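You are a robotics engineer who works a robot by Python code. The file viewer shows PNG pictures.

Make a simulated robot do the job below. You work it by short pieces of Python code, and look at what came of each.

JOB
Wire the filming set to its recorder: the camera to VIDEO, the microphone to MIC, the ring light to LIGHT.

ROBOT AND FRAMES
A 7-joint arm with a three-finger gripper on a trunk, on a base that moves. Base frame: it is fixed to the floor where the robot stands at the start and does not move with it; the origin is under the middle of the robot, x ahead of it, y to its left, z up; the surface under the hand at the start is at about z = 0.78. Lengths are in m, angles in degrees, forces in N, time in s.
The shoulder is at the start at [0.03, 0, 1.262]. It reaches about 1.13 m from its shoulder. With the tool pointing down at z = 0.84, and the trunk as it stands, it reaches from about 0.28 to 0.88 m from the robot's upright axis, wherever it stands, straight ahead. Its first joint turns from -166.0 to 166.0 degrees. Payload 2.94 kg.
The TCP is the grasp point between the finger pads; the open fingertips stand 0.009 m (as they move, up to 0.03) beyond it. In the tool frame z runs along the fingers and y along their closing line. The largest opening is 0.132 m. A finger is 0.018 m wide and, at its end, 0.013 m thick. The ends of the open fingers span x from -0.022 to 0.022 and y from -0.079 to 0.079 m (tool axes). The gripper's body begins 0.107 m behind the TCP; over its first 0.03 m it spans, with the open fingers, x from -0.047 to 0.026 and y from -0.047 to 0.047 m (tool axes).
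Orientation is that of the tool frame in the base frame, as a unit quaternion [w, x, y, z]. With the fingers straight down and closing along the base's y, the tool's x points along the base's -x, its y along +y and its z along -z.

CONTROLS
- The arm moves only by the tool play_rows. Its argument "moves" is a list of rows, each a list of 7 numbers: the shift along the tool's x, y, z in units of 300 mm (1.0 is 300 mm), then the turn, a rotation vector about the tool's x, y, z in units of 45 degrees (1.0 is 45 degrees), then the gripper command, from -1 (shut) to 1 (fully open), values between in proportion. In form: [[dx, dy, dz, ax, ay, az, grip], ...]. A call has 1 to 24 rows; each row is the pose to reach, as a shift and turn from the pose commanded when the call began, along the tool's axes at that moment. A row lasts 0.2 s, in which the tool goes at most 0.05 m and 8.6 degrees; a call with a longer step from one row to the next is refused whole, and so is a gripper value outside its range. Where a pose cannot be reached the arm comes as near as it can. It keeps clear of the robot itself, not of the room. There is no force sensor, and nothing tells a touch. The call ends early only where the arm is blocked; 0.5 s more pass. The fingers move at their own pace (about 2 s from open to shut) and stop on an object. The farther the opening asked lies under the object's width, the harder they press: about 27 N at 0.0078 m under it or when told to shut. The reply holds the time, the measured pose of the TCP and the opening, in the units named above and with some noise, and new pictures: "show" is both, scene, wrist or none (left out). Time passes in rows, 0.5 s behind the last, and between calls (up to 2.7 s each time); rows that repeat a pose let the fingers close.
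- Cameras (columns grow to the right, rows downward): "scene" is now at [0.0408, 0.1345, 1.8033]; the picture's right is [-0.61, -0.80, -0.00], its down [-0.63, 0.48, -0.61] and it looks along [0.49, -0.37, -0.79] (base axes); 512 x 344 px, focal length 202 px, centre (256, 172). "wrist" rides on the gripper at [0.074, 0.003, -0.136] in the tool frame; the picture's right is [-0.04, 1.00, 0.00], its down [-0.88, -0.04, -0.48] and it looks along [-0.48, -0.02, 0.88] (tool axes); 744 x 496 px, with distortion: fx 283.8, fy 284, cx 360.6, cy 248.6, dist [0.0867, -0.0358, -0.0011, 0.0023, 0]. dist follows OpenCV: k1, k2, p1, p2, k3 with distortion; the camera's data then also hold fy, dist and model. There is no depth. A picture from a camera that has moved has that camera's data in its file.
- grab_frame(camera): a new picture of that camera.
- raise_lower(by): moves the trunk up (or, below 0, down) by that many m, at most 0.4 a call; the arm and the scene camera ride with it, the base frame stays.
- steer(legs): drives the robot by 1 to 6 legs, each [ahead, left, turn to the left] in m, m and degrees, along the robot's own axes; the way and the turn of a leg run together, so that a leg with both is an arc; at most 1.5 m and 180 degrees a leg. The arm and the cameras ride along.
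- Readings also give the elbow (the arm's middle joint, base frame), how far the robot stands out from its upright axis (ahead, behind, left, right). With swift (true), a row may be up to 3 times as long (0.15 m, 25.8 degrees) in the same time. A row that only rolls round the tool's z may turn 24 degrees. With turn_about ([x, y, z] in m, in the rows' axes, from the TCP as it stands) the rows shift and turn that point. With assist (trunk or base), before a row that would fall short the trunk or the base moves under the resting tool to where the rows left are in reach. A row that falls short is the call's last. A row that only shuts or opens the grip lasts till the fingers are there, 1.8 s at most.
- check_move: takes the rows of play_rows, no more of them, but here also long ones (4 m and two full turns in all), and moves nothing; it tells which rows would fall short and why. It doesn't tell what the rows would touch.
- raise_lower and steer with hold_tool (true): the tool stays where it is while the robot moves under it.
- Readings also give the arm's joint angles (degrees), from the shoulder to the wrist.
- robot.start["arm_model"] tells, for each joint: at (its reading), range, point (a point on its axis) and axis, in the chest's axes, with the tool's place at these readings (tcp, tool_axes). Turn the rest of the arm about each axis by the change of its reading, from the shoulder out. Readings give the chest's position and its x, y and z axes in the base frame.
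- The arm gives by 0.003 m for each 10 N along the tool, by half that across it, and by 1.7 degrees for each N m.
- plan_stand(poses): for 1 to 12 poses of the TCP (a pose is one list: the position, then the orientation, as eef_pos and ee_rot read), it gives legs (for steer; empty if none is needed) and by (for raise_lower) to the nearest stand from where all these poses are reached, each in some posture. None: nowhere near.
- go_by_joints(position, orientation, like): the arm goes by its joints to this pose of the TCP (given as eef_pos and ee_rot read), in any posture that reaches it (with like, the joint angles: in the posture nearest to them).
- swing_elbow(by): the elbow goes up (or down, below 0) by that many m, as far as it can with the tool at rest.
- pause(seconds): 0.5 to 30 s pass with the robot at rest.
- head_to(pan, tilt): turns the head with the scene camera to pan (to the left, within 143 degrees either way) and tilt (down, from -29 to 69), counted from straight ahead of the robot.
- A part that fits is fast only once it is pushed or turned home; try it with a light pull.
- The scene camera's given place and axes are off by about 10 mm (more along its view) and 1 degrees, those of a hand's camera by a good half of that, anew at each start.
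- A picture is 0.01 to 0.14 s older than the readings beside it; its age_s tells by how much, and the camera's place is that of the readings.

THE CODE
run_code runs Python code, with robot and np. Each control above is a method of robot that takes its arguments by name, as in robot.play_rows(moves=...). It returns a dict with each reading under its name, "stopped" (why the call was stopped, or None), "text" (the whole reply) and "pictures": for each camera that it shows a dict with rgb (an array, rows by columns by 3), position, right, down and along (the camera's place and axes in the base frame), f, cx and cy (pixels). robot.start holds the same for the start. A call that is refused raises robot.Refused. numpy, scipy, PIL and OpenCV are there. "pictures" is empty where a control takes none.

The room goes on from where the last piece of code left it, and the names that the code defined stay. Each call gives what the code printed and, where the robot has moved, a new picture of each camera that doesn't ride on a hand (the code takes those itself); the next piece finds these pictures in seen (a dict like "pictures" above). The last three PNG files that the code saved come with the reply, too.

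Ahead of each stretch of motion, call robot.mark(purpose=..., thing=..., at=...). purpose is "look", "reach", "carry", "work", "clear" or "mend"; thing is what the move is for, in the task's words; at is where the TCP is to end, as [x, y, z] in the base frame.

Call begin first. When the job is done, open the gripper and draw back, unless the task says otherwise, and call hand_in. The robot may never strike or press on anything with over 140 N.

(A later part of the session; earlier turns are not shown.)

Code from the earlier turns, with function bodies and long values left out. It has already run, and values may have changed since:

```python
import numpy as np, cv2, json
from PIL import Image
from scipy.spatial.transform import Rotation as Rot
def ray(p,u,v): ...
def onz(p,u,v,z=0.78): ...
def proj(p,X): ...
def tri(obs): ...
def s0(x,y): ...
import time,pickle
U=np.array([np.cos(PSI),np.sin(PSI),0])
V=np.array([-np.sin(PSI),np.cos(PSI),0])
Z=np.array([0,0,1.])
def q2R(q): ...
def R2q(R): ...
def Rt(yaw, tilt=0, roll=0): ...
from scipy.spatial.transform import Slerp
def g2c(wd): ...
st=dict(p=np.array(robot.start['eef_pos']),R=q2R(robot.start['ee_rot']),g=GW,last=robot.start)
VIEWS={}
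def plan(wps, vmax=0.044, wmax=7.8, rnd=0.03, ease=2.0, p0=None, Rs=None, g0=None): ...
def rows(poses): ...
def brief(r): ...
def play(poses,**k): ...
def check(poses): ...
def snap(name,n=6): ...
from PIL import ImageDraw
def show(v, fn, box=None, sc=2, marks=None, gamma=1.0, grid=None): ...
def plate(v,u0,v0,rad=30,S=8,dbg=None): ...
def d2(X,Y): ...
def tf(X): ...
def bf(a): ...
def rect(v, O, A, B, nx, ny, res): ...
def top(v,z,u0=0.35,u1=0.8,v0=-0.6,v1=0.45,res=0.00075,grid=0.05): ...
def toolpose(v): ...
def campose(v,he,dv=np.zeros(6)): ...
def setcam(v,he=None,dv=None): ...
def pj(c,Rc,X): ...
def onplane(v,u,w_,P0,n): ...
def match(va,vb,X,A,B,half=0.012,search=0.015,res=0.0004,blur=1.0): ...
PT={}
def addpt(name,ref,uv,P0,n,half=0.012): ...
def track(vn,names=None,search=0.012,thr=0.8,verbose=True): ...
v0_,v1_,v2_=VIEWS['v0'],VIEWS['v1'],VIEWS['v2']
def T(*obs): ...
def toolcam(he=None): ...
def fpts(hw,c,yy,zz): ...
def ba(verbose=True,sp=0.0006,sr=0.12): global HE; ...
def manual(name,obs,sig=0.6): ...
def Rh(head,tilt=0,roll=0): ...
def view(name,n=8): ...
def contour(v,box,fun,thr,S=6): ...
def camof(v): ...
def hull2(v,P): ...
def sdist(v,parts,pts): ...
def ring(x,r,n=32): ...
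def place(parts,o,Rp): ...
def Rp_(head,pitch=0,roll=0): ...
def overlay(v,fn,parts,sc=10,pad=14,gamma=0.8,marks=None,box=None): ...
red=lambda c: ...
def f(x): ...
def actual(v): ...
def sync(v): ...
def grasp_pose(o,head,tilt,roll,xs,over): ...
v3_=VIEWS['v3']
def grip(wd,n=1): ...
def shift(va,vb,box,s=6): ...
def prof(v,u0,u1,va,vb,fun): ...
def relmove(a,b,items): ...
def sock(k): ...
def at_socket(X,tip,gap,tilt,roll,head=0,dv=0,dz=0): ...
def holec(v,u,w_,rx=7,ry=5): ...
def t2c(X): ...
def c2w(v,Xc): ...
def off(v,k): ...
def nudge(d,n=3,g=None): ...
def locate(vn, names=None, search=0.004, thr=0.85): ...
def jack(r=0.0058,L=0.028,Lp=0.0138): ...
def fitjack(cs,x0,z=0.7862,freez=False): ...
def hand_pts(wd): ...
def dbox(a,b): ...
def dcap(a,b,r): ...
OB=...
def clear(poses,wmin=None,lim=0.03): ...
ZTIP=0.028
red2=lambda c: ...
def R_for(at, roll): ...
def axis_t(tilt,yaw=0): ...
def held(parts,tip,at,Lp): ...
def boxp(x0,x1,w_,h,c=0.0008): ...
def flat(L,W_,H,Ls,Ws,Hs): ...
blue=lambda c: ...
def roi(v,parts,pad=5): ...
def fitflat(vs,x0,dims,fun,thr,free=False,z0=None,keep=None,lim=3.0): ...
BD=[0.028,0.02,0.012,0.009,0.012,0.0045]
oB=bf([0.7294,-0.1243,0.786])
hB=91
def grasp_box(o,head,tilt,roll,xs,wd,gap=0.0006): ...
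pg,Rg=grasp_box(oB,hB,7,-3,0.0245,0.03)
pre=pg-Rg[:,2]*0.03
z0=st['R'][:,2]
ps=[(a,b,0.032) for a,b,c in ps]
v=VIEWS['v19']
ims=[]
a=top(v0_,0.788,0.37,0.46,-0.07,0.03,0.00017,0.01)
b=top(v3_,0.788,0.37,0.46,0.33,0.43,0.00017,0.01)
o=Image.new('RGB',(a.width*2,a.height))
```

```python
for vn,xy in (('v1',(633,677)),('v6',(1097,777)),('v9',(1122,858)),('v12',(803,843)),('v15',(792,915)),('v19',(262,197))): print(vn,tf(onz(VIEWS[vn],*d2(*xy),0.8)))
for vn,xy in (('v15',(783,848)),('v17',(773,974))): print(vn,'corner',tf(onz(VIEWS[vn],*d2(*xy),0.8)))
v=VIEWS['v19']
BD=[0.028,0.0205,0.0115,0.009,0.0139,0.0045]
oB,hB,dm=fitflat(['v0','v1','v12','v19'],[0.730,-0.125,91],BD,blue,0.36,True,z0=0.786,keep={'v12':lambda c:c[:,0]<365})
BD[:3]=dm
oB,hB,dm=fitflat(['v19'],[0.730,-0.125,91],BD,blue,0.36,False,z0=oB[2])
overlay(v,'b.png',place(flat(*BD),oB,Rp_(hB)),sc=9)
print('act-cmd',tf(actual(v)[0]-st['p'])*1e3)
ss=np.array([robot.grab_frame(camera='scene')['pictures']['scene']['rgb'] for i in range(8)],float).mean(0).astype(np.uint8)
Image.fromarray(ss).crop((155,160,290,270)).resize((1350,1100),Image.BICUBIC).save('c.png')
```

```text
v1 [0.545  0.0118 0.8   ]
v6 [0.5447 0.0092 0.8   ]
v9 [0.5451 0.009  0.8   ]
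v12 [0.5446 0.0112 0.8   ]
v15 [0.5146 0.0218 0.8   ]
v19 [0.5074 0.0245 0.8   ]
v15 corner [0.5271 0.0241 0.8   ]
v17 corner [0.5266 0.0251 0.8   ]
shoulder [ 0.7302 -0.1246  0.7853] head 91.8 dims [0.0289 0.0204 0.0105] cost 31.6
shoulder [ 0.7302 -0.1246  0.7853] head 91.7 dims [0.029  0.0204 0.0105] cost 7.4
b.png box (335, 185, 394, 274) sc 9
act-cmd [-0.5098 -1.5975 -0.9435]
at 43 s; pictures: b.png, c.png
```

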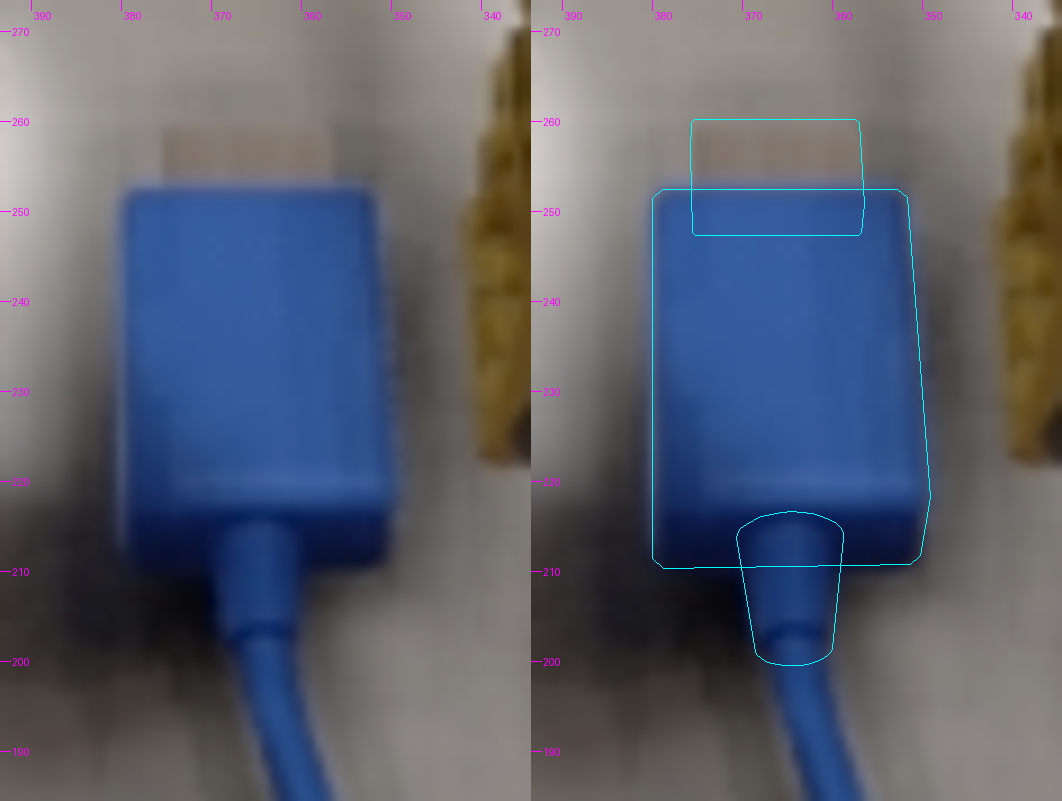

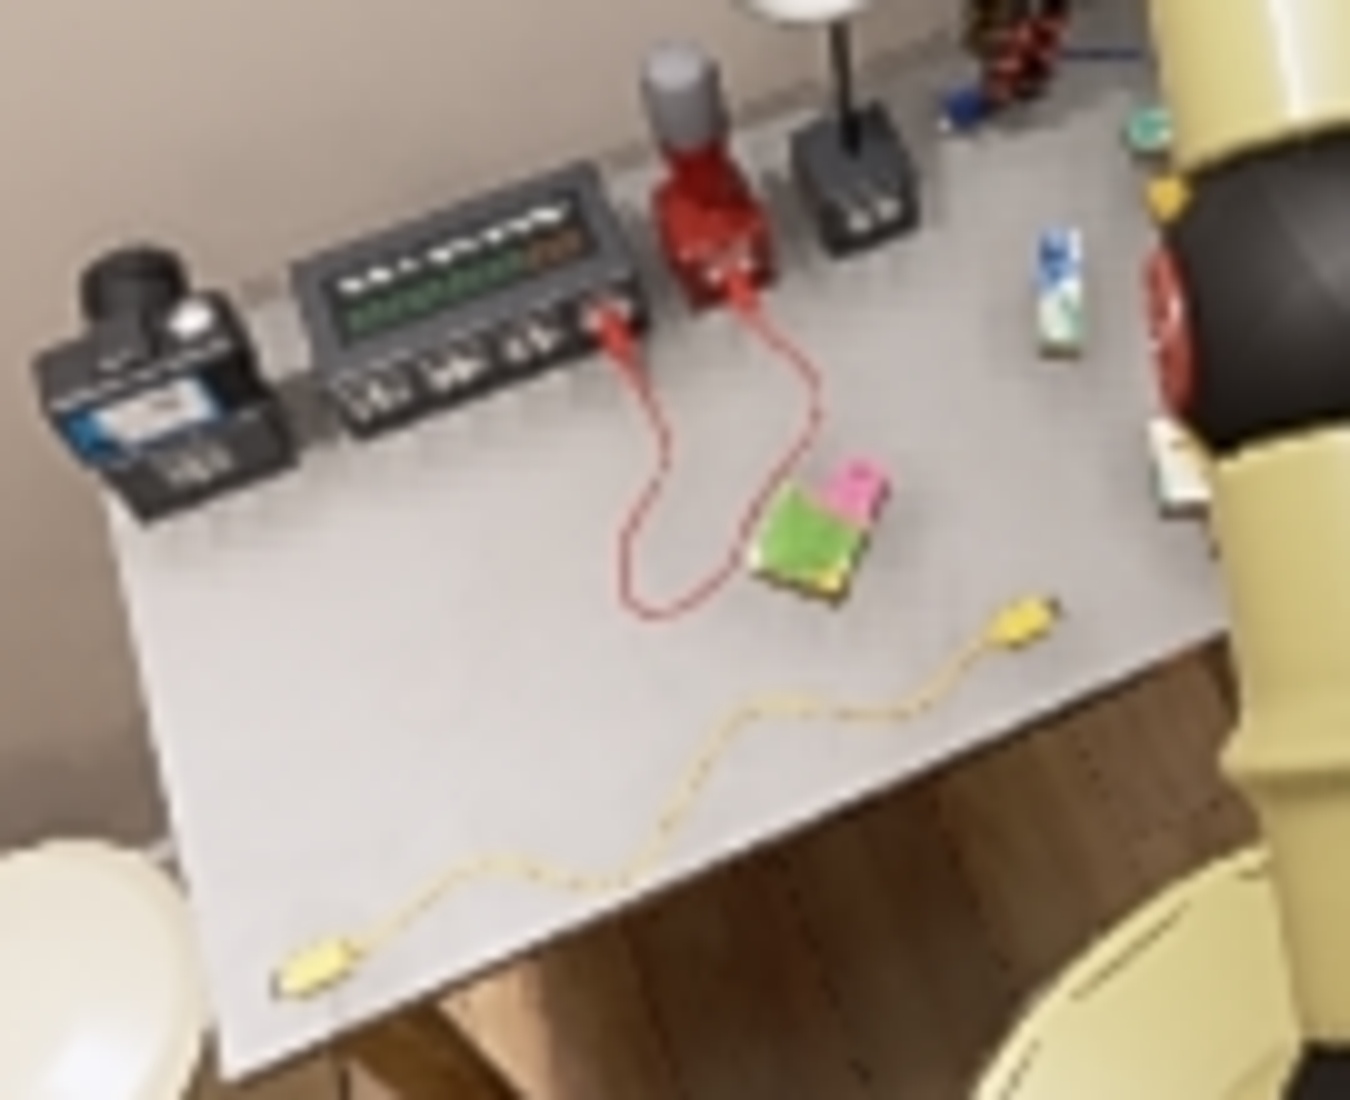

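```python
from scipy.interpolate import UnivariateSpline
def centreline(v,fun,u0,u1,va,vb,thr):
    res=0.0005;im=rect(v,bf([u1,va,0.7825]),-V,-U,int((va-vb)/res),int((u1-u0)/res),res).astype(np.float32);g=np.clip(fun(im)-thr,0,None)
    ok=g.sum(0)>0.05;uu=u1-res*(g*np.arange(g.shape[0])[:,None]).sum(0)/np.maximum(g.sum(0),1e-9);vv=va-res*np.arange(g.shape[1])
    return vv[ok],uu[ok]
vv,uu=centreline(v2_,red,0.58,0.648,0.339,0.004,0.15);RC=np.polyfit(vv,uu,13)
redrest=np.c_[np.polyval(RC,np.linspace(0.348,-0.005,200)*0.975+0.0043),np.linspace(0.348,-0.005,200),np.full(200,0.786)]
vv,uu=centreline(v0_,blue,0.69,0.77,-0.16,-0.497,0.12);BC=np.polyfit(vv,uu,13)
bluerest=np.c_[np.polyval(BC,np.linspace(-0.162,-0.495,200)),np.linspace(-0.153,-0.504,200),np.full(200,0.7855)]
for a in (redrest,bluerest): print(np.linalg.norm(np.diff(a,axis=0),axis=1).sum(),a[::14,0].round(3))
def skew(a):
    S=np.zeros(a.shape[:-1]+(3,3));S[...,0,1]=-a[...,2];S[...,0,2]=a[...,1];S[...,1,0]=a[...,2];S[...,1,2]=-a[...,0];S[...,2,0]=-a[...,1];S[...,2,1]=a[...,0];return S
class Lead:
    # quasi-static lead in table axes; held plug frame: x to its tip, origin at the back of its body
    def __init__(s,rest,head0,head1,lam,mp,mu,plug,N=20,obst=None):
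        d=np.r_[0,np.cumsum(np.linalg.norm(np.diff(rest,axis=0),axis=1))];t=np.linspace(0,d[-1],N+1)
        X=np.stack([np.interp(t,d,rest[:,k]) for k in range(3)],1);s.N=N;s.l=d[-1]/N;s.X0=X;s.e=np.diff(X,axis=0)
        s.Rh0=Rot.from_euler('z',head0,degrees=True).as_matrix();s.Rf=Rot.from_euler('z',head1,degrees=True).as_matrix()
        L,W_,H,Ls=plug
        s.pl=np.array([(x,y,z) for x in(0,L) for y in(-W_/2,W_/2) for z in(-H/2,H/2)]+[(L+Ls,0,0),(L/2,0,0)] if H else [(0,0,0),(L,0,0),(L+Ls,0,0),(L/2,0,0)])@s.Rf.T
        s.rad=np.r_[np.full(N,0.002),([0]*8+[0.002,-1] if H else [W_/2,W_/2,0.002,-1])]
        s.wt=np.r_[np.full(N,s.l),np.zeros(len(s.pl)-1),mp];s.k=lam**3/s.l;s.mu=mu;s.obst=obst or []
        s.Q=np.tile(np.eye(3),(N+1,1,1));s.p=X[0].copy();s.B=np.eye(3);s.lev=np.r_[np.arange(N),np.full(len(s.pl),N)];s.P=s.pts(s.Q)[1]
    def pts(s,Q):
        J=s.p+np.r_[np.zeros((1,3)),np.cumsum(np.einsum('nij,nj->ni',Q[:-1],s.e),0)]
        return J,np.r_[J[1:],J[-1]+s.pl@Q[-1].T]
    def contacts(s,P):
        on=(P[:,0]>0.355)&(P[:,0]<0.772)&(P[:,1]<0.403)&(P[:,2]>0.77)
        C=[(np.where(on,0.78+s.rad-P[:,2],-1),np.tile([0,0,1.],(len(P),1)))]
        for f in s.obst:
            d,n=f(P);C.append((s.rad-d,n))
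        return C
    def step(s,p,R,it=25):
        s.p=np.array(p);s.B=R@s.Rh0.T;P0=s.P.copy();N=s.N;kc=400.
        def energy(Q,Nf):
            J,P=s.pts(Q);th=Rot.from_matrix(Q@np.concatenate([s.B[None],Q[:-1]]).transpose(0,2,1)).as_rotvec()
            E=0.5*s.k*(th**2).sum()+s.wt@P[:,2]+0.5*0.05*((P-P0)**2).sum()
            for d,n in s.contacts(P): E+=0.5*kc*(np.clip(d,0,None)**2).sum()
            return E+(s.mu*Nf*np.sqrt(((P-P0)[:,:2]**2).sum(1)+1e-8)).sum(),J,P,th
        Nf=getattr(s,'Nf',s.wt*0+np.minimum(s.wt,s.l))
        for i in range(it):
            E,J,P,th=energy(s.Q,Nf);M=len(P)
            A=np.zeros((M,3,N+1,3))
            for j in range(N+1):
                m=s.lev>=j;A[m,:,j,:]=-skew(s.Q[j]@s.e[j]) if j<N else -skew(P[m]-J[-1])
            A=A.reshape(M,3,-1);g=np.zeros((M,3));g[:,2]=s.wt;g+=0.05*(P-P0);H=np.tile(np.eye(3)*0.05,(M,1,1));C=s.contacts(P)
            for d,n in C:
                a=d>-2e-5;g-=kc*np.clip(d,0,None)[:,None]*n;H+=kc*a[:,None,None]*n[:,:,None]*n[:,None,:]
            c=s.mu*Nf/np.sqrt(((P-P0)[:,:2]**2).sum(1)+1e-8);g[:,:2]+=c[:,None]*(P-P0)[:,:2];H[:,0,0]+=c;H[:,1,1]+=c
            D=np.kron(np.eye(N+1)-np.eye(N+1,k=-1),np.eye(3))
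            G=np.einsum('mi,mij->j',g,A)+s.k*D.T@th.ravel();HH=A.reshape(3*M,-1).T@(H@A).reshape(3*M,-1)+s.k*D.T@D+np.eye(3*N+3)*s.l*0.15
            dx=-np.linalg.solve(HH,G);a=1.
            while a>1e-3:
                Qn=Rot.from_rotvec(a*dx.reshape(-1,3)).as_matrix()@s.Q
                if energy(Qn,Nf)[0]<E: s.Q=Qn;break
                a*=0.4
            if i%3==2: Nf=0.5*Nf+0.5*np.minimum(kc*np.clip(s.contacts(s.pts(s.Q)[1])[0][0],0,None),s.wt.sum()*0.6)
        s.Nf=Nf;s.J,s.P=s.pts(s.Q)
    def far(s):
        R_=s.Q[-1]@s.Rf;e=Rot.from_matrix(R_).as_euler('ZYX',degrees=True);return s.J[-1].round(3),e.round(0)
TFm=np.array([U,V,Z])
def box_ob(a,b):
    a,b=np.array(a),np.array(b)
    def f(P):
        q=np.maximum(a-P,P-b);o=np.clip(q,0,None);d=np.linalg.norm(o,axis=1);sg=np.where(P>(a+b)/2,1.,-1.)
        n=np.where(d[:,None]>0,o*sg/np.maximum(d,1e-9)[:,None],np.eye(3)[q.argmax(1)]*sg);return np.where(d>0,d,q.max(1)),n
    return f
def turned(f,c,deg):
    R_=Rot.from_euler('z',deg,degrees=True).as_matrix()
    def g(P):
        d,n=f((P-c)@R_);return d,n@R_.T
    return g
def drive(ld,poses,back,Apt,sub=4,log=None):
    for (p0,R0_,_),(p1,R1,_) in zip(poses[:-1],poses[1:]):
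        sl=Slerp([0,1],Rot.from_matrix(np.array([R0_,R1])))
        for t in np.arange(1,sub+1)/sub:
            R_=sl(t).as_matrix();ld.step(TFm@(p0+(p1-p0)*t+R_@back),TFm@R_@Apt)
        if log is not None: log.append((ld.J.copy(),ld.P.copy()))
front=box_ob([0.657,-0.075,0.7],[0.72,0.395,0.85])
grn=turned(box_ob([-0.025,-0.025,0.7],[0.025,0.025,0.80]),np.array([0.5235,0.052,0]),43)
a5=VIEWS['v5'];a6=VIEWS['v6']
pi6,Ri6=a6['cp'],a6['cR']
ps=[(a5['cp'],a5['cR'],0)]+plan([(a5['cp']+0.035*Z-0.006*U,Rh(90,2,-4),0),(bf([0.575,0.315,0.885]),Rh(72,2,-6),0),(bf([0.545,0.20,0.885]),Rh(30,2,-11),0),(pi6-0.04*U+0.008*Z,Ri6,0),(pi6,Ri6,0)],vmax=0.032,wmax=7,p0=a5['cp'],Rs=a5['cR'],g0=0)
Apt=a5['cR'].T@Rp_(90);back=np.array([0.004,0,0.0245])
im=Image.fromarray(a6['rgb']).resize((1488,992),Image.BICUBIC);d=ImageDraw.Draw(im);t0=time.time()
for (lam,mp,mu),col in zip([(0.05,0.2,0.6),(0.08,0.2,0.6),(0.12,0.2,0.6),(0.18,0.2,0.6)],['blue','cyan','lime','magenta']):
    ld=Lead(redrest,90,-90,lam,mp,mu,(0.028,0.012,0,0.014),obst=[front,grn]);drive(ld,ps,back,Apt,sub=3);print(lam,mp,mu,ld.far(),ld.J[::2,2].round(3),round(time.time()-t0))
    q=pj(*camof(a6),np.r_[ld.J,ld.P[-2:-1]]@TFm);d.line([tuple(2*a+0.5) for a in q],fill=col,width=2)
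im.rotate(180).save('a.png')
```

```text
0.3925746568852363 [0.618 0.621 0.627 0.623 0.607 0.594 0.596 0.612 0.632 0.641 0.631 0.61  0.602 0.609 0.617]
0.3878875641347299 [0.734 0.738 0.742 0.736 0.72  0.708 0.712 0.733 0.754 0.757 0.746 0.733 0.725 0.728 0.739]
0.05 0.2 0.6 (array([0.547, 0.16 , 0.471]), array([  5.,  83., -89.])) [0.819 0.805 0.781 0.742 0.703 0.664 0.626 0.587 0.549 0.51  0.471] 5
0.08 0.2 0.6 (array([0.514, 0.157, 0.503]), array([ 63.,  86., -87.])) [0.819 0.812 0.794 0.764 0.726 0.689 0.652 0.614 0.579 0.541 0.503] 10
0.12 0.2 0.6 (array([0.484, 0.134, 0.517]), array([131.,  88., -38.])) [0.819 0.812 0.793 0.766 0.731 0.696 0.662 0.625 0.593 0.555 0.517] 18
0.18 0.2 0.6 (array([0.605, 0.009, 0.66 ]), array([-40.,  56.,  53.])) [0.819 0.822 0.822 0.811 0.788 0.782 0.779 0.751 0.715 0.685 0.66 ] 23
at 43 s; pictures: a.png
```

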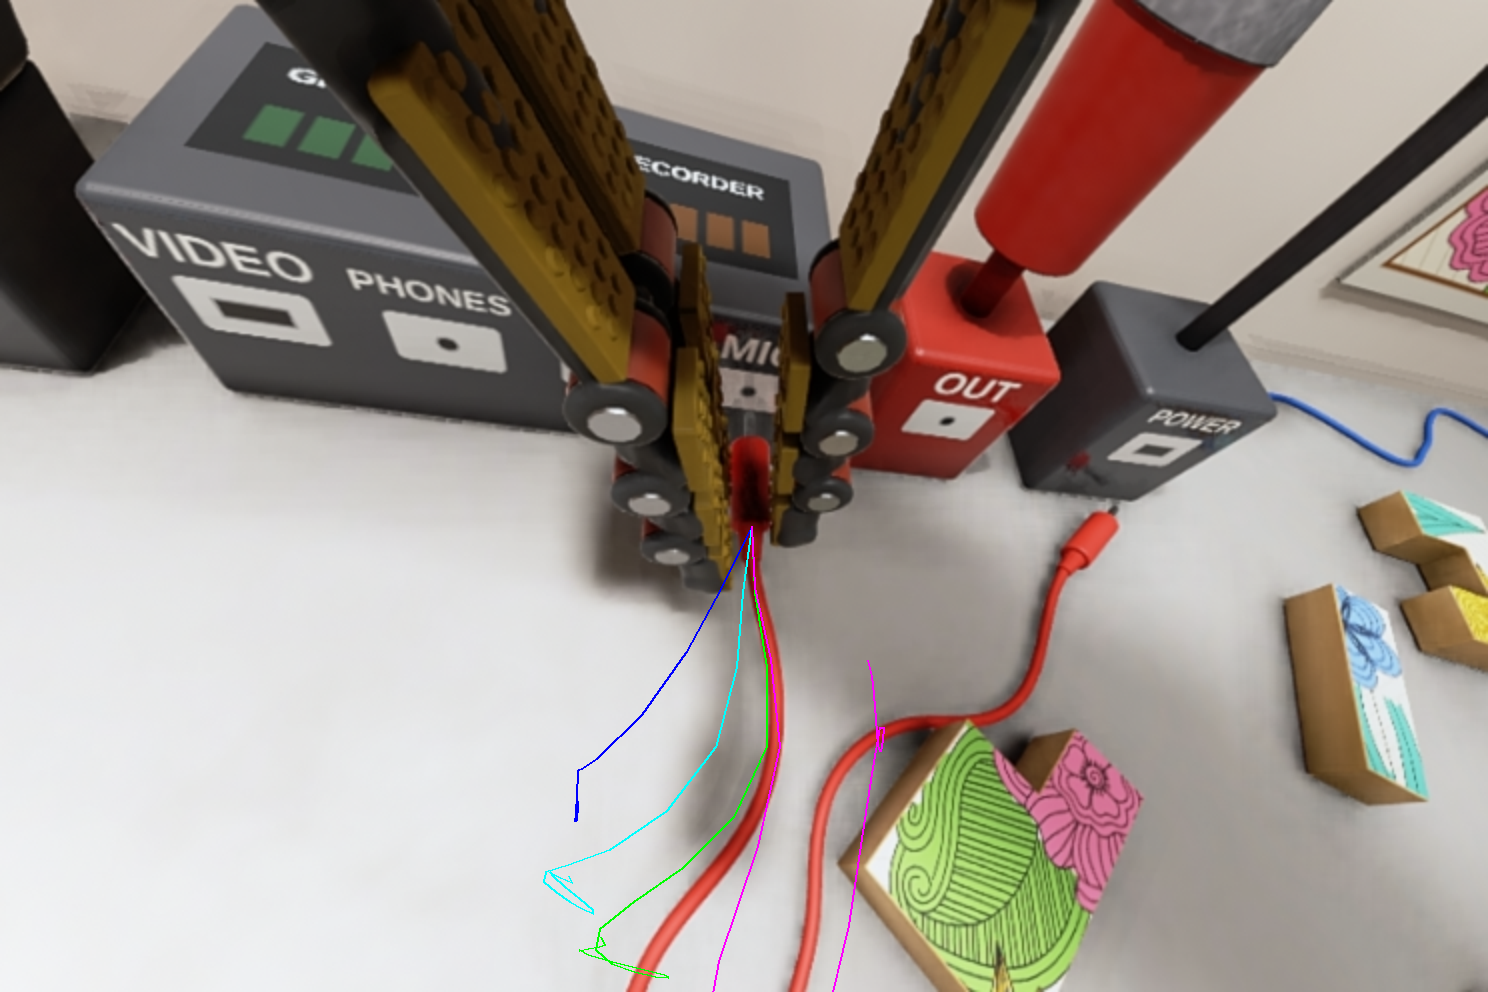

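```python
def contacts(s,P):
    on=(P[:,0]>0.355)&(P[:,0]<0.772)&(P[:,1]<0.403)&(s.P[:,2]>0.77)
    C=[(np.where(on,0.78+s.rad-P[:,2],-1),np.tile([0,0,1.],(len(P),1)))]
    for f in s.obst:
        d,n=f(P);C.append((s.rad-d,n))
    return C
Lead.contacts=contacts
im=Image.fromarray(a6['rgb']).resize((1488,992),Image.BICUBIC);d=ImageDraw.Draw(im);t0=time.time()
for (lam,mp,mu),col in zip([(0.05,0.2,0.6),(0.08,0.2,0.6),(0.12,0.2,0.6),(0.18,0.2,0.6)],['blue','cyan','lime','magenta']):
    ld=Lead(redrest,90,-90,lam,mp,mu,(0.028,0.012,0,0.014),obst=[front,grn]);drive(ld,ps,back,Apt,sub=4);print(lam,mp,mu,ld.far(),ld.J[::2,2].round(3),round(time.time()-t0))
    q=pj(*camof(a6),np.r_[ld.J,ld.P[-2:-1]]@TFm);d.line([tuple(2*a+0.5) for a in q],fill=col,width=2)
im.rotate(180).save('a.png')
```

```text
0.05 0.2 0.6 (array([ 0.618, -0.005,  0.786]), array([-89.,  -0.,  14.])) [0.819 0.803 0.782 0.784 0.782 0.782 0.788 0.783 0.782 0.783 0.786] 7
0.08 0.2 0.6 (array([ 0.626, -0.02 ,  0.786]), array([-46.,  -1.,   5.])) [0.819 0.811 0.799 0.789 0.782 0.782 0.782 0.782 0.782 0.783 0.786] 14
0.12 0.2 0.6 (array([ 0.626, -0.025,  0.786]), array([-46.,  -1.,   7.])) [0.819 0.815 0.807 0.797 0.785 0.782 0.784 0.783 0.782 0.783 0.786] 20
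0.18 0.2 0.6 (array([ 0.548, -0.151,  0.786]), array([-62.,   0.,  17.])) [0.819 0.817 0.809 0.797 0.788 0.79  0.795 0.791 0.783 0.783 0.786] 26
at 43 s; pictures: a.png
```

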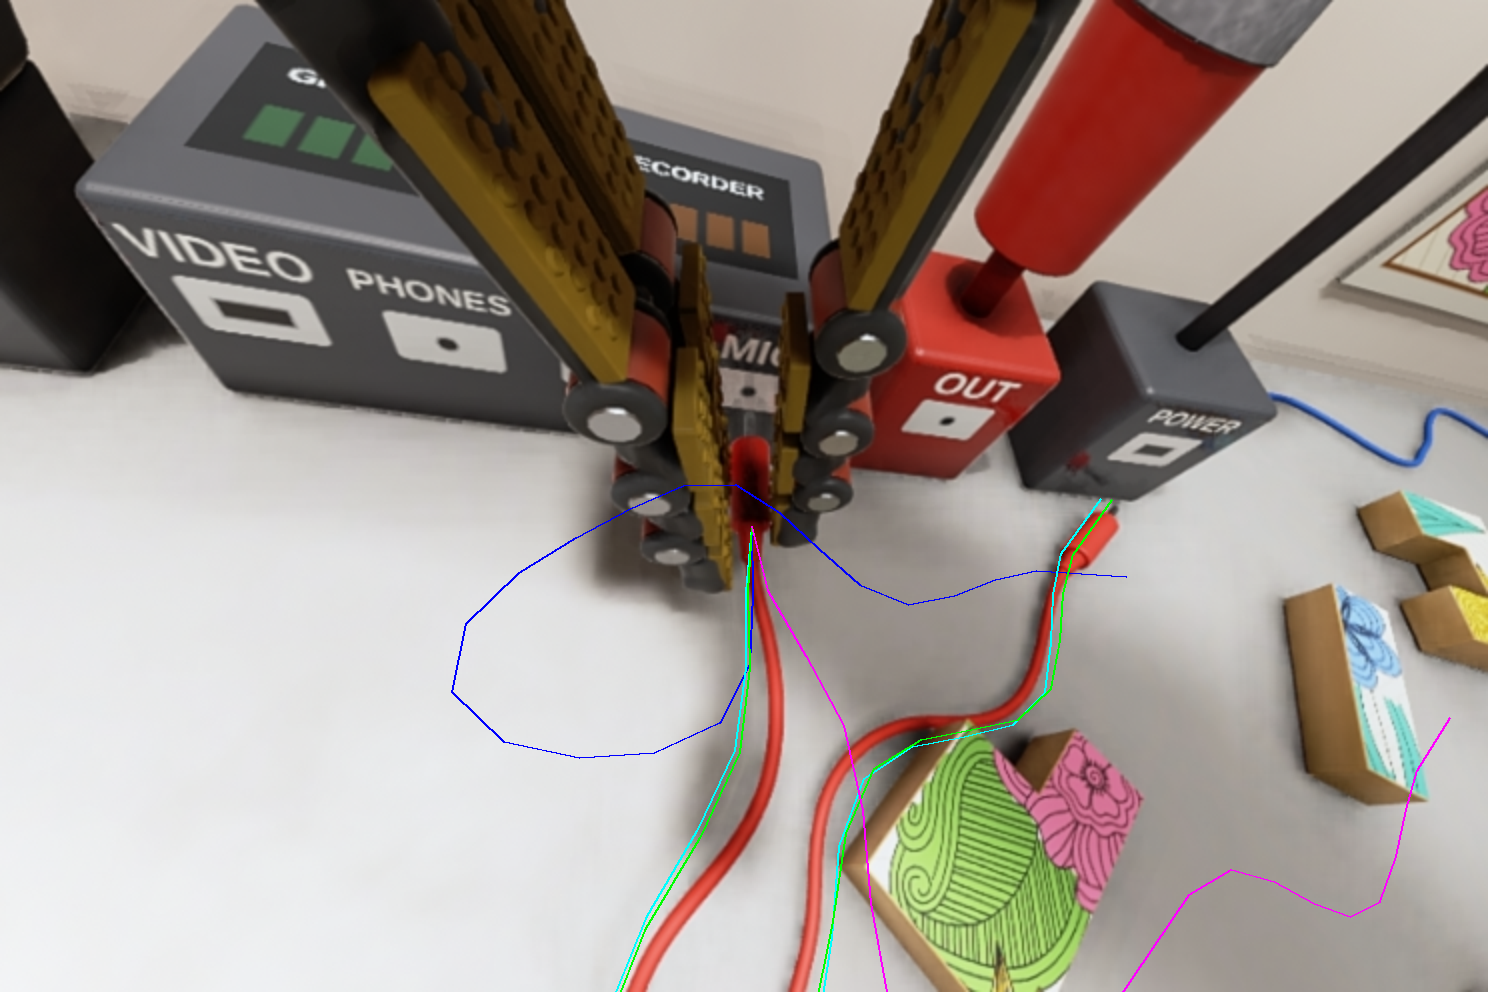

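```python
import matplotlib;matplotlib.use('Agg');import matplotlib.pyplot as plt
PIECES=dict(green=[(0.455,0.056),(0.487,0.10),(0.525,0.063),(0.509,0.045),(0.526,0.026),(0.509,0.008)],bluefl=[(0.545,-0.098),(0.535,-0.12),(0.605,-0.152),(0.615,-0.13)],C=[(0.595,-0.198),(0.585,-0.245),(0.67,-0.262),(0.68,-0.21)],pinkL=[(0.595,-0.425),(0.585,-0.447),(0.66,-0.48),(0.678,-0.432),(0.655,-0.422)],T=[(0.645,-0.55),(0.645,-0.58),(0.712,-0.572),(0.708,-0.545),(0.685,-0.52),(0.66,-0.52)],jig=[(0.475,-0.14),(0.425,-0.12),(0.39,-0.17),(0.43,-0.175)])
def draw(ax,logs,cols):
    ax.plot([0.403,0.403,-0.6,-0.6,0.403],[0.355,0.772,0.772,0.355,0.355],'k')
    for k,P in PIECES.items(): P=np.array(P+P[:1]);ax.plot(P[:,1],P[:,0],'brown')
    for a,b,c in [(0.305,0.395,0.72),(0.094,0.276,0.74),(0.015,0.075,0.717),(-0.075,-0.015,0.717)]: ax.plot([a,b,b,a,a],[0.657,0.657,c,c,0.657],'gray')
    ax.plot([0.1186,0.112,0.125,0.155,0.165,0.145,0.11,0.075,0.04,0.022,0.035,0.045],[0.656,0.59,0.555,0.53,0.50,0.478,0.49,0.52,0.545,0.575,0.61,0.656],'r')
    for lg,c in zip(logs,cols):
        J,P=lg[-1];ax.plot(np.r_[J[:,1],P[-2,1]],np.r_[J[:,0],P[-2,0]],c,lw=2)
        T_=np.array([P[-2] for J,P in lg]);lo=T_[:,2]<0.81;ax.plot(T_[:,1],T_[:,0],c,ls=':',lw=0.7);ax.plot(T_[lo,1],T_[lo,0],c,ls='',marker='.')
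    ax.set_xlim(0.55,-0.62);ax.set_ylim(0.28,0.8);ax.set_aspect('equal')
wall=box_ob([0.79,-2,0],[1,2,2])
pg,Rg=grasp_box(oB,hB,7,-3,0.0245,0.03)
AptB=Rg.T@Rp_(hB,0,-3);backB=Rg.T@(oB-Rp_(hB)[:,0]*0.029-pg)
lift=[(pg,Rg,0)]+plan([(pg+0.04*Z-0.004*V-0.002*U,Rg,0),(bf([0.718,-0.185,1.0]),Rh(92,7,-3),0),(bf([0.70,-0.20,1.17]),Rh(92,7,-3),0),(bf([0.66,-0.20,1.26]),Rh(98,7,0),0)],vmax=0.04,p0=pg,Rs=Rg,g0=0)
clear(lift,0.02)
PARS=[(0.08,0.3,0.6),(0.11,0.2,0.6),(0.15,0.3,0.6)];logs=[];LD=[]
for lam,mp,mu in PARS:
    ld=Lead(bluerest,hB,-90,lam,mp,mu,(0.029,0.02,0.0105,0.009),obst=[wall]);lg=[];drive(ld,lift,backB,AptB,sub=4,log=lg);logs.append(lg);LD.append(ld);print(lam,ld.far(),'tip',ld.P[-2].round(3))
fig,ax=plt.subplots(2,1,figsize=(12,11));draw(ax[0],logs,['b','c','m'])
for lg,c in zip(logs,'bcm'):
    for J,P in lg[::3]+lg[-1:]: ax[1].plot(np.r_[J[:,1],P[-2,1]],np.r_[J[:,2],P[-2,2]],c,lw=0.7)
ax[1].set_xlim(0.55,-0.62);ax[1].set_aspect('equal');plt.tight_layout();plt.savefig('a.png',dpi=90);plt.close()
```

```text
Traceback (most recent call last):
  File "code46", line 2, in <module>
    import matplotlib;matplotlib.use('Agg');import matplotlib.pyplot as plt
    ^^^^^^^^^^^^^^^^^
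ModuleNotFoundError: No module named 'matplotlib'
at 43 s; pictures: none, as the robot has not moved
```

```python
PIECES=dict(green=[(0.455,0.056),(0.487,0.10),(0.525,0.063),(0.509,0.045),(0.526,0.026),(0.509,0.008)],bluefl=[(0.545,-0.098),(0.535,-0.12),(0.605,-0.152),(0.615,-0.13)],C=[(0.595,-0.198),(0.585,-0.245),(0.67,-0.262),(0.68,-0.21)],pinkL=[(0.595,-0.425),(0.585,-0.447),(0.66,-0.48),(0.678,-0.432),(0.655,-0.422)],T=[(0.645,-0.55),(0.645,-0.58),(0.712,-0.572),(0.708,-0.545),(0.685,-0.52),(0.66,-0.52)],jig=[(0.475,-0.14),(0.425,-0.12),(0.39,-0.17),(0.43,-0.175)])
LINES={'red':np.c_[[0.656,0.59,0.555,0.53,0.50,0.478,0.49,0.52,0.545,0.575,0.61,0.656],[0.1186,0.112,0.125,0.155,0.165,0.145,0.11,0.075,0.04,0.022,0.035,0.045]],'gold':np.c_[[0.388,0.39,0.40,0.372,0.385,0.42,0.39,0.40,0.402],[0.38,0.34,0.28,0.21,0.18,0.125,0.05,-0.005,-0.045]]}
def draw(fn,logs,cols,side=True,every=3,v1=0.6,sc=1150,trail=False):
    im=Image.new('RGB',(1420,1240 if side else 660),'white');d=ImageDraw.Draw(im);f=lambda P:[((v1-a[1])*sc,(0.81-a[0])*sc) for a in P];g=lambda P:[((v1-a[1])*sc,1230-(a[2]-0.78)*sc) for a in P]
    d.polygon(f([(0.355,0.403),(0.772,0.403),(0.772,-0.6),(0.355,-0.6)]),outline='black')
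    for P in PIECES.values(): d.polygon(f(P),outline='brown')
    for a,b,c in [(0.305,0.395,0.72),(0.094,0.276,0.74),(0.015,0.075,0.717),(-0.075,-0.015,0.717)]: d.polygon(f([(0.657,a),(0.657,b),(c,b),(c,a)]),outline='gray')
    for k,P in LINES.items(): d.line(f(P),fill=k,width=3)
    for lg,c in zip(logs,cols):
        J,P=lg[-1];d.line(f(np.r_[J,P[-2:-1]]),fill=c,width=3);d.line(f(np.r_[J[-1:],P[-2:-1]]),fill=c,width=12)
        T_=np.array([P[-2] for J,P in lg]);d.line(f(T_),fill=c,width=1)
        for x,y in f(T_[T_[:,2]<0.81]): d.ellipse([x-3,y-3,x+3,y+3],fill=c)
        if trail:
            for J,P in lg[::every]: d.line(f(J),fill=c,width=1)
        if side:
            for J,P in lg[::every]+lg[-1:]: d.line(g(np.r_[J,P[-2:-1]]),fill=c,width=1)
    im.save(fn)
wall=box_ob([0.79,-2,0],[1,2,2])
pg,Rg=grasp_box(oB,hB,7,-3,0.0245,0.03)
AptB=Rg.T@Rp_(hB,0,-3);backB=Rg.T@(oB-Rp_(hB)[:,0]*0.029-pg)
lift=[(pg,Rg,0)]+plan([(pg+0.04*Z-0.004*V-0.002*U,Rg,0),(bf([0.718,-0.185,1.0]),Rh(92,7,-3),0),(bf([0.70,-0.20,1.17]),Rh(92,7,-3),0),(bf([0.66,-0.20,1.26]),Rh(98,7,0),0)],vmax=0.04,p0=pg,Rs=Rg,g0=0)
clear(lift,0.02)
PARS=[(0.08,0.3,0.6),(0.11,0.2,0.6),(0.15,0.3,0.6)];logs=[];LD=[]
for lam,mp,mu in PARS:
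    ld=Lead(bluerest,hB,-90,lam,mp,mu,(0.029,0.02,0.0105,0.009),obst=[wall]);lg=[];drive(ld,lift,backB,AptB,sub=4,log=lg);logs.append(lg);LD.append(ld);print(lam,ld.far(),'tip',ld.P[-2].round(3))
draw('a.png',logs,['blue','green','magenta'])
```

```text
clear {'ring': (0.0231, 0), 'wall': (0.0121, 0), 'table': (0.0008, 0)}
0.08 (array([ 0.669, -0.23 ,  0.865]), array([-173.,   83.,  -90.])) tip [ 0.665 -0.231  0.827]
0.11 (array([ 0.67 , -0.262,  0.888]), array([-171.,   87.,  -84.])) tip [ 0.668 -0.262  0.85 ]
0.15 (array([ 0.672, -0.297,  0.908]), array([-137.,   87.,  -52.])) tip [ 0.67  -0.298  0.87 ]
at 43 s; pictures: a.png
```

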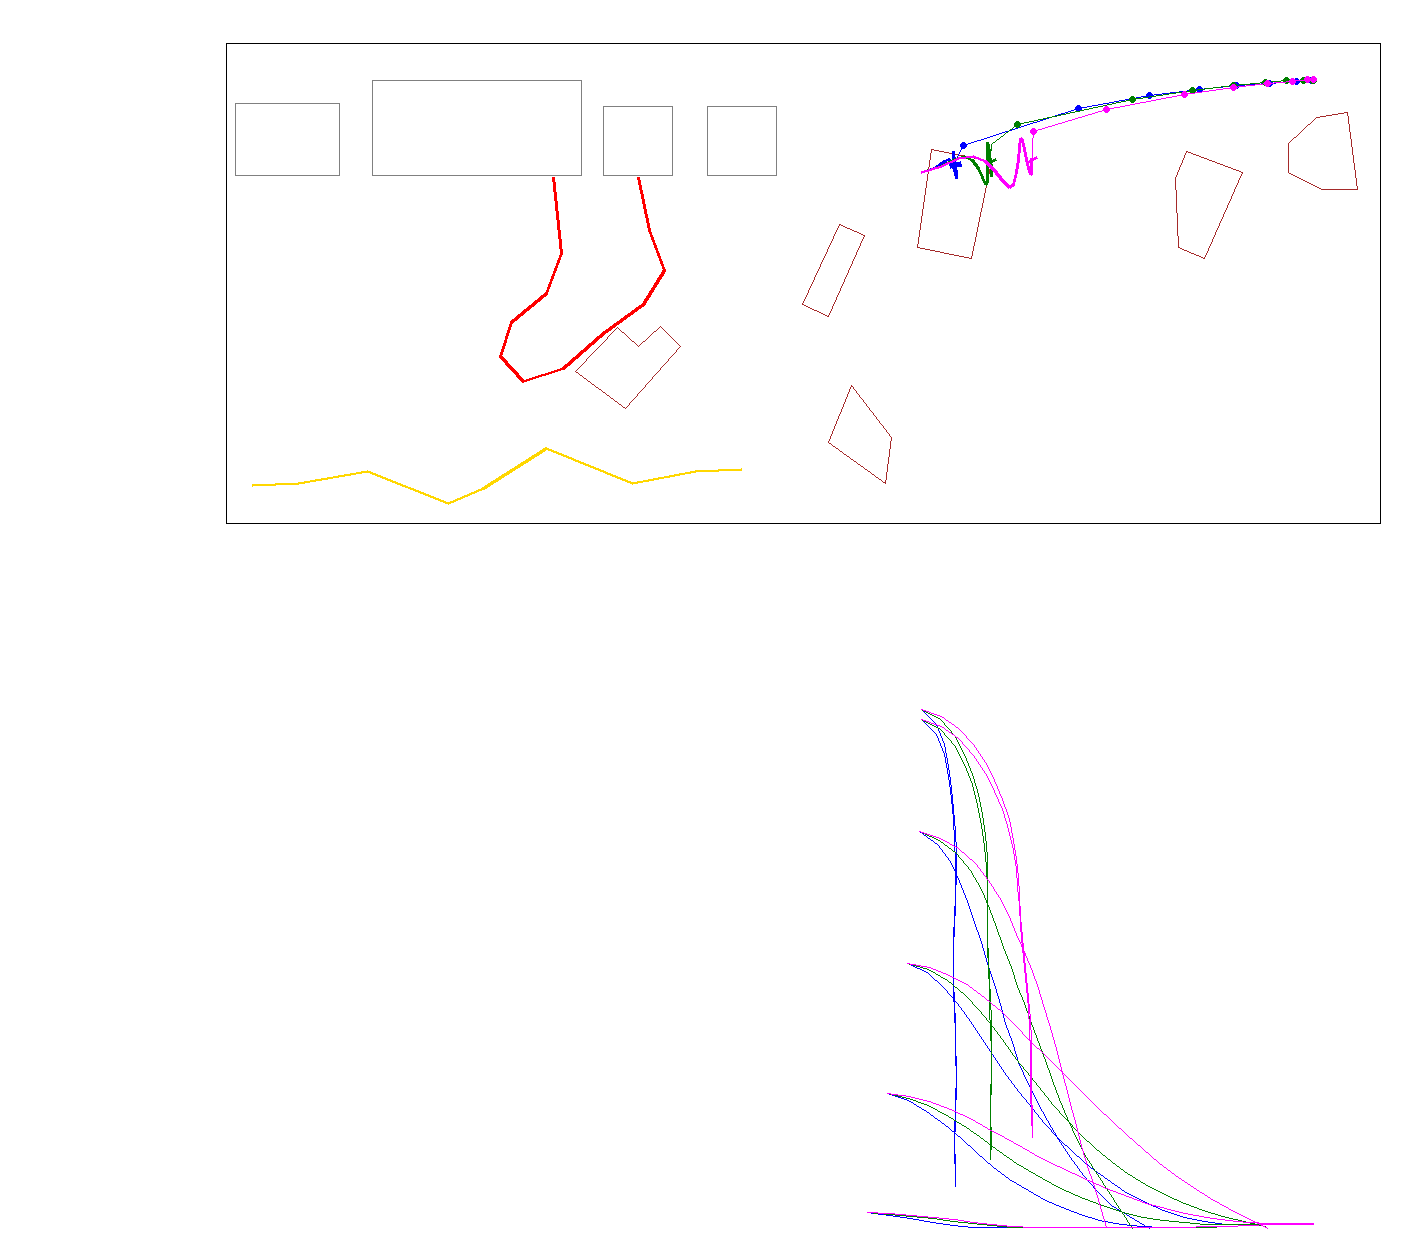

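```python
pg,Rg=grasp_box(oB,hB,5,-2.5,0.0243,0.028,0.0004);print(tf(pg),Rg.T@(oB-pg));clear([(pg,Rg,0.032)])
pc=pg+bf([0.0005,0.0012,-0.0005])
ps=plan([(pc-Rg[:,2]*0.013,Rg,0.028),(pc,Rg,0.028)],vmax=0.011,rnd=0.004);ps=[(a,b,0.028) for a,b,c in ps];print(len(ps))
robot.mark(purpose='reach',thing='blue camera lead, left plug',at=list(map(float,pg)))
play(ps)
v=view('v20');locate('v20',['bluefl','teal','yelC'],thr=0.75);pa,Ra=actual(v);print('act-goal',tf(pa-pg)*1e3)
oB2,hB2,dm=fitflat(['v20'],[*tf(oB)[:2],hB],BD,blue,0.36,False,z0=oB[2]);print('in tool',Ra.T@(oB2-pa))
overlay(v,'b.png',place(flat(*BD),oB2,Rp_(hB2)),box=(330,190,410,300),sc=8,gamma=0.7)
```

```text
[ 0.7298 -0.1513  0.8113] [-0.0243 -0.      0.0283]
clear {'ring': (0.0158, 0), 'wall': (0.0102, 0), 'table': (0.0002, 0), 'Cpiece': (0.0289, 0)}
5
t 44.5 stop None pos [0.6763, -0.3114, 0.8114] err mm [-1.5 -0.8  0.6] deg [ 0.23  0.13 -0.12] w 0.0278 J [28.0, 72.6, -10.9, 82.2, 10.1, 35.5, -114.8] chest [0.0082, -0.0032, 1.2545]
dv [0.7 0.1 0.1] [0.05 0.06 0.05] {'bluefl': [-0.6, -0.0], 'teal': [0.5, 0.0]}
act-goal [-0.1733  0.1661  0.7999]
shoulder [ 0.7302 -0.1247  0.7853] head 91.4 dims [0.029  0.0209 0.0105] cost 14.7
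in tool [-0.0239 -0.0002  0.0291]
b.png box (330, 190, 410, 300) sc 8
at 45 s; pictures: scene, b.png
```

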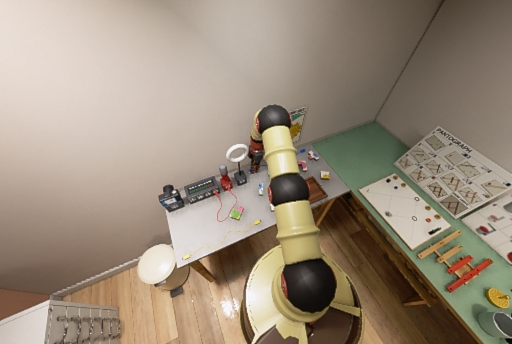

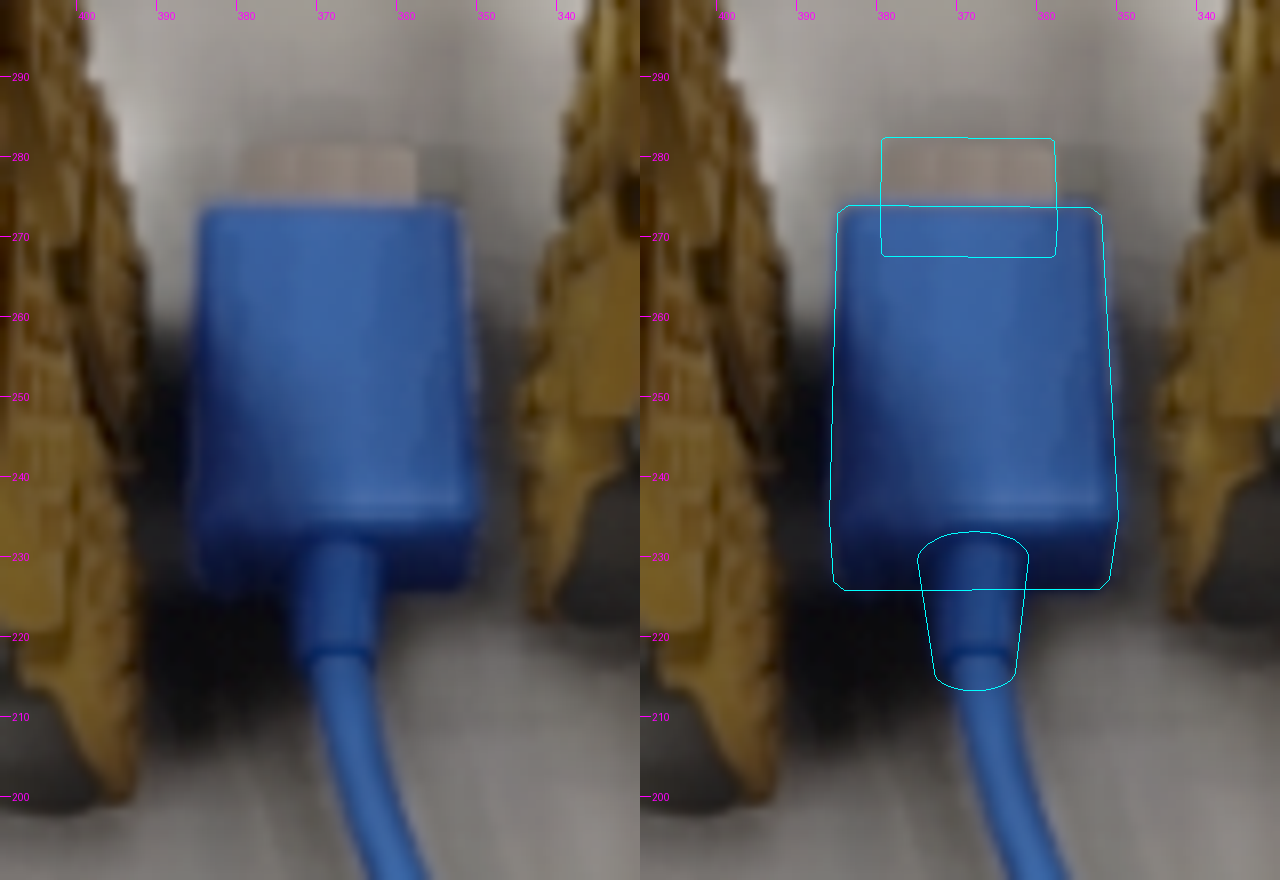

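```python
p1=st['p']-0.001*Z
play([(p1,st['R'],0.0)]);
if st['last']['gripper_width']>0.023: grip(0.0)
v=view('v21');locate('v21',['bluefl','teal','yelC'],thr=0.75);pa,Ra=actual(v);print('act-goal',tf(pa-pg)*1e3,'in tool if unmoved',Ra.T@(oB2-pa))
overlay(v,'b.png',place(flat(*BD),oB2,Rp_(hB2)),box=(330,190,410,300),sc=8,gamma=0.7)
print(shift(VIEWS['v20'],v,(354,266,383,286)),shift(VIEWS['v20'],v,(356,210,378,240)))
p21,R21=relmove(VIEWS['v20'],v,[((630,75,690,125),0.8*Z,Z),((500,60,545,110),0.8*Z,Z),((570,270,620,310),0.8*Z,Z),((560,90,600,130),0.8*Z,Z),((370,355,385,375),0.782*Z,Z),((60,90,120,140),0.788*U,U)]);print(R21.T@(oB2-p21));show(v,'a.png')
```

```text
t 45.3 stop None pos [0.6765, -0.3105, 0.8114] err mm [-1.3  0.1  1.6] deg [ 0.24  0.13 -0.21] w 0.0213 J [27.9, 72.7, -10.8, 82.0, 9.7, 35.5, -114.3] chest [0.0074, -0.0019, 1.2553]
dv [ 0.2 -0.5 -0.2] [0.02 0.02 0.09] {'bluefl': [-0.3, -0.1], 'teal': [0.3, 0.0]}
act-goal [-0.5312  0.0224  0.3325] in tool if unmoved [-0.0242 -0.0005  0.0286]
b.png box (330, 190, 410, 300) sc 8
(array([-0.5,  1. ]), 0.98) (array([0.5 , 0.67]), 0.92)
moved mm (u,v,z) [-0.4984 -0.1442 -0.2663] deg [-0.37    0.0123 -0.0615] [-1.4  0.7  0.6  0.1  1.1 -0.1  0.3  0.4  1.4 -1.2 -0.5 -0.3]
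[-0.0242 -0.0006  0.0288]
a.png box (0, 0, 744, 496) sc 2
at 45 s; pictures: scene, b.png, a.png
```

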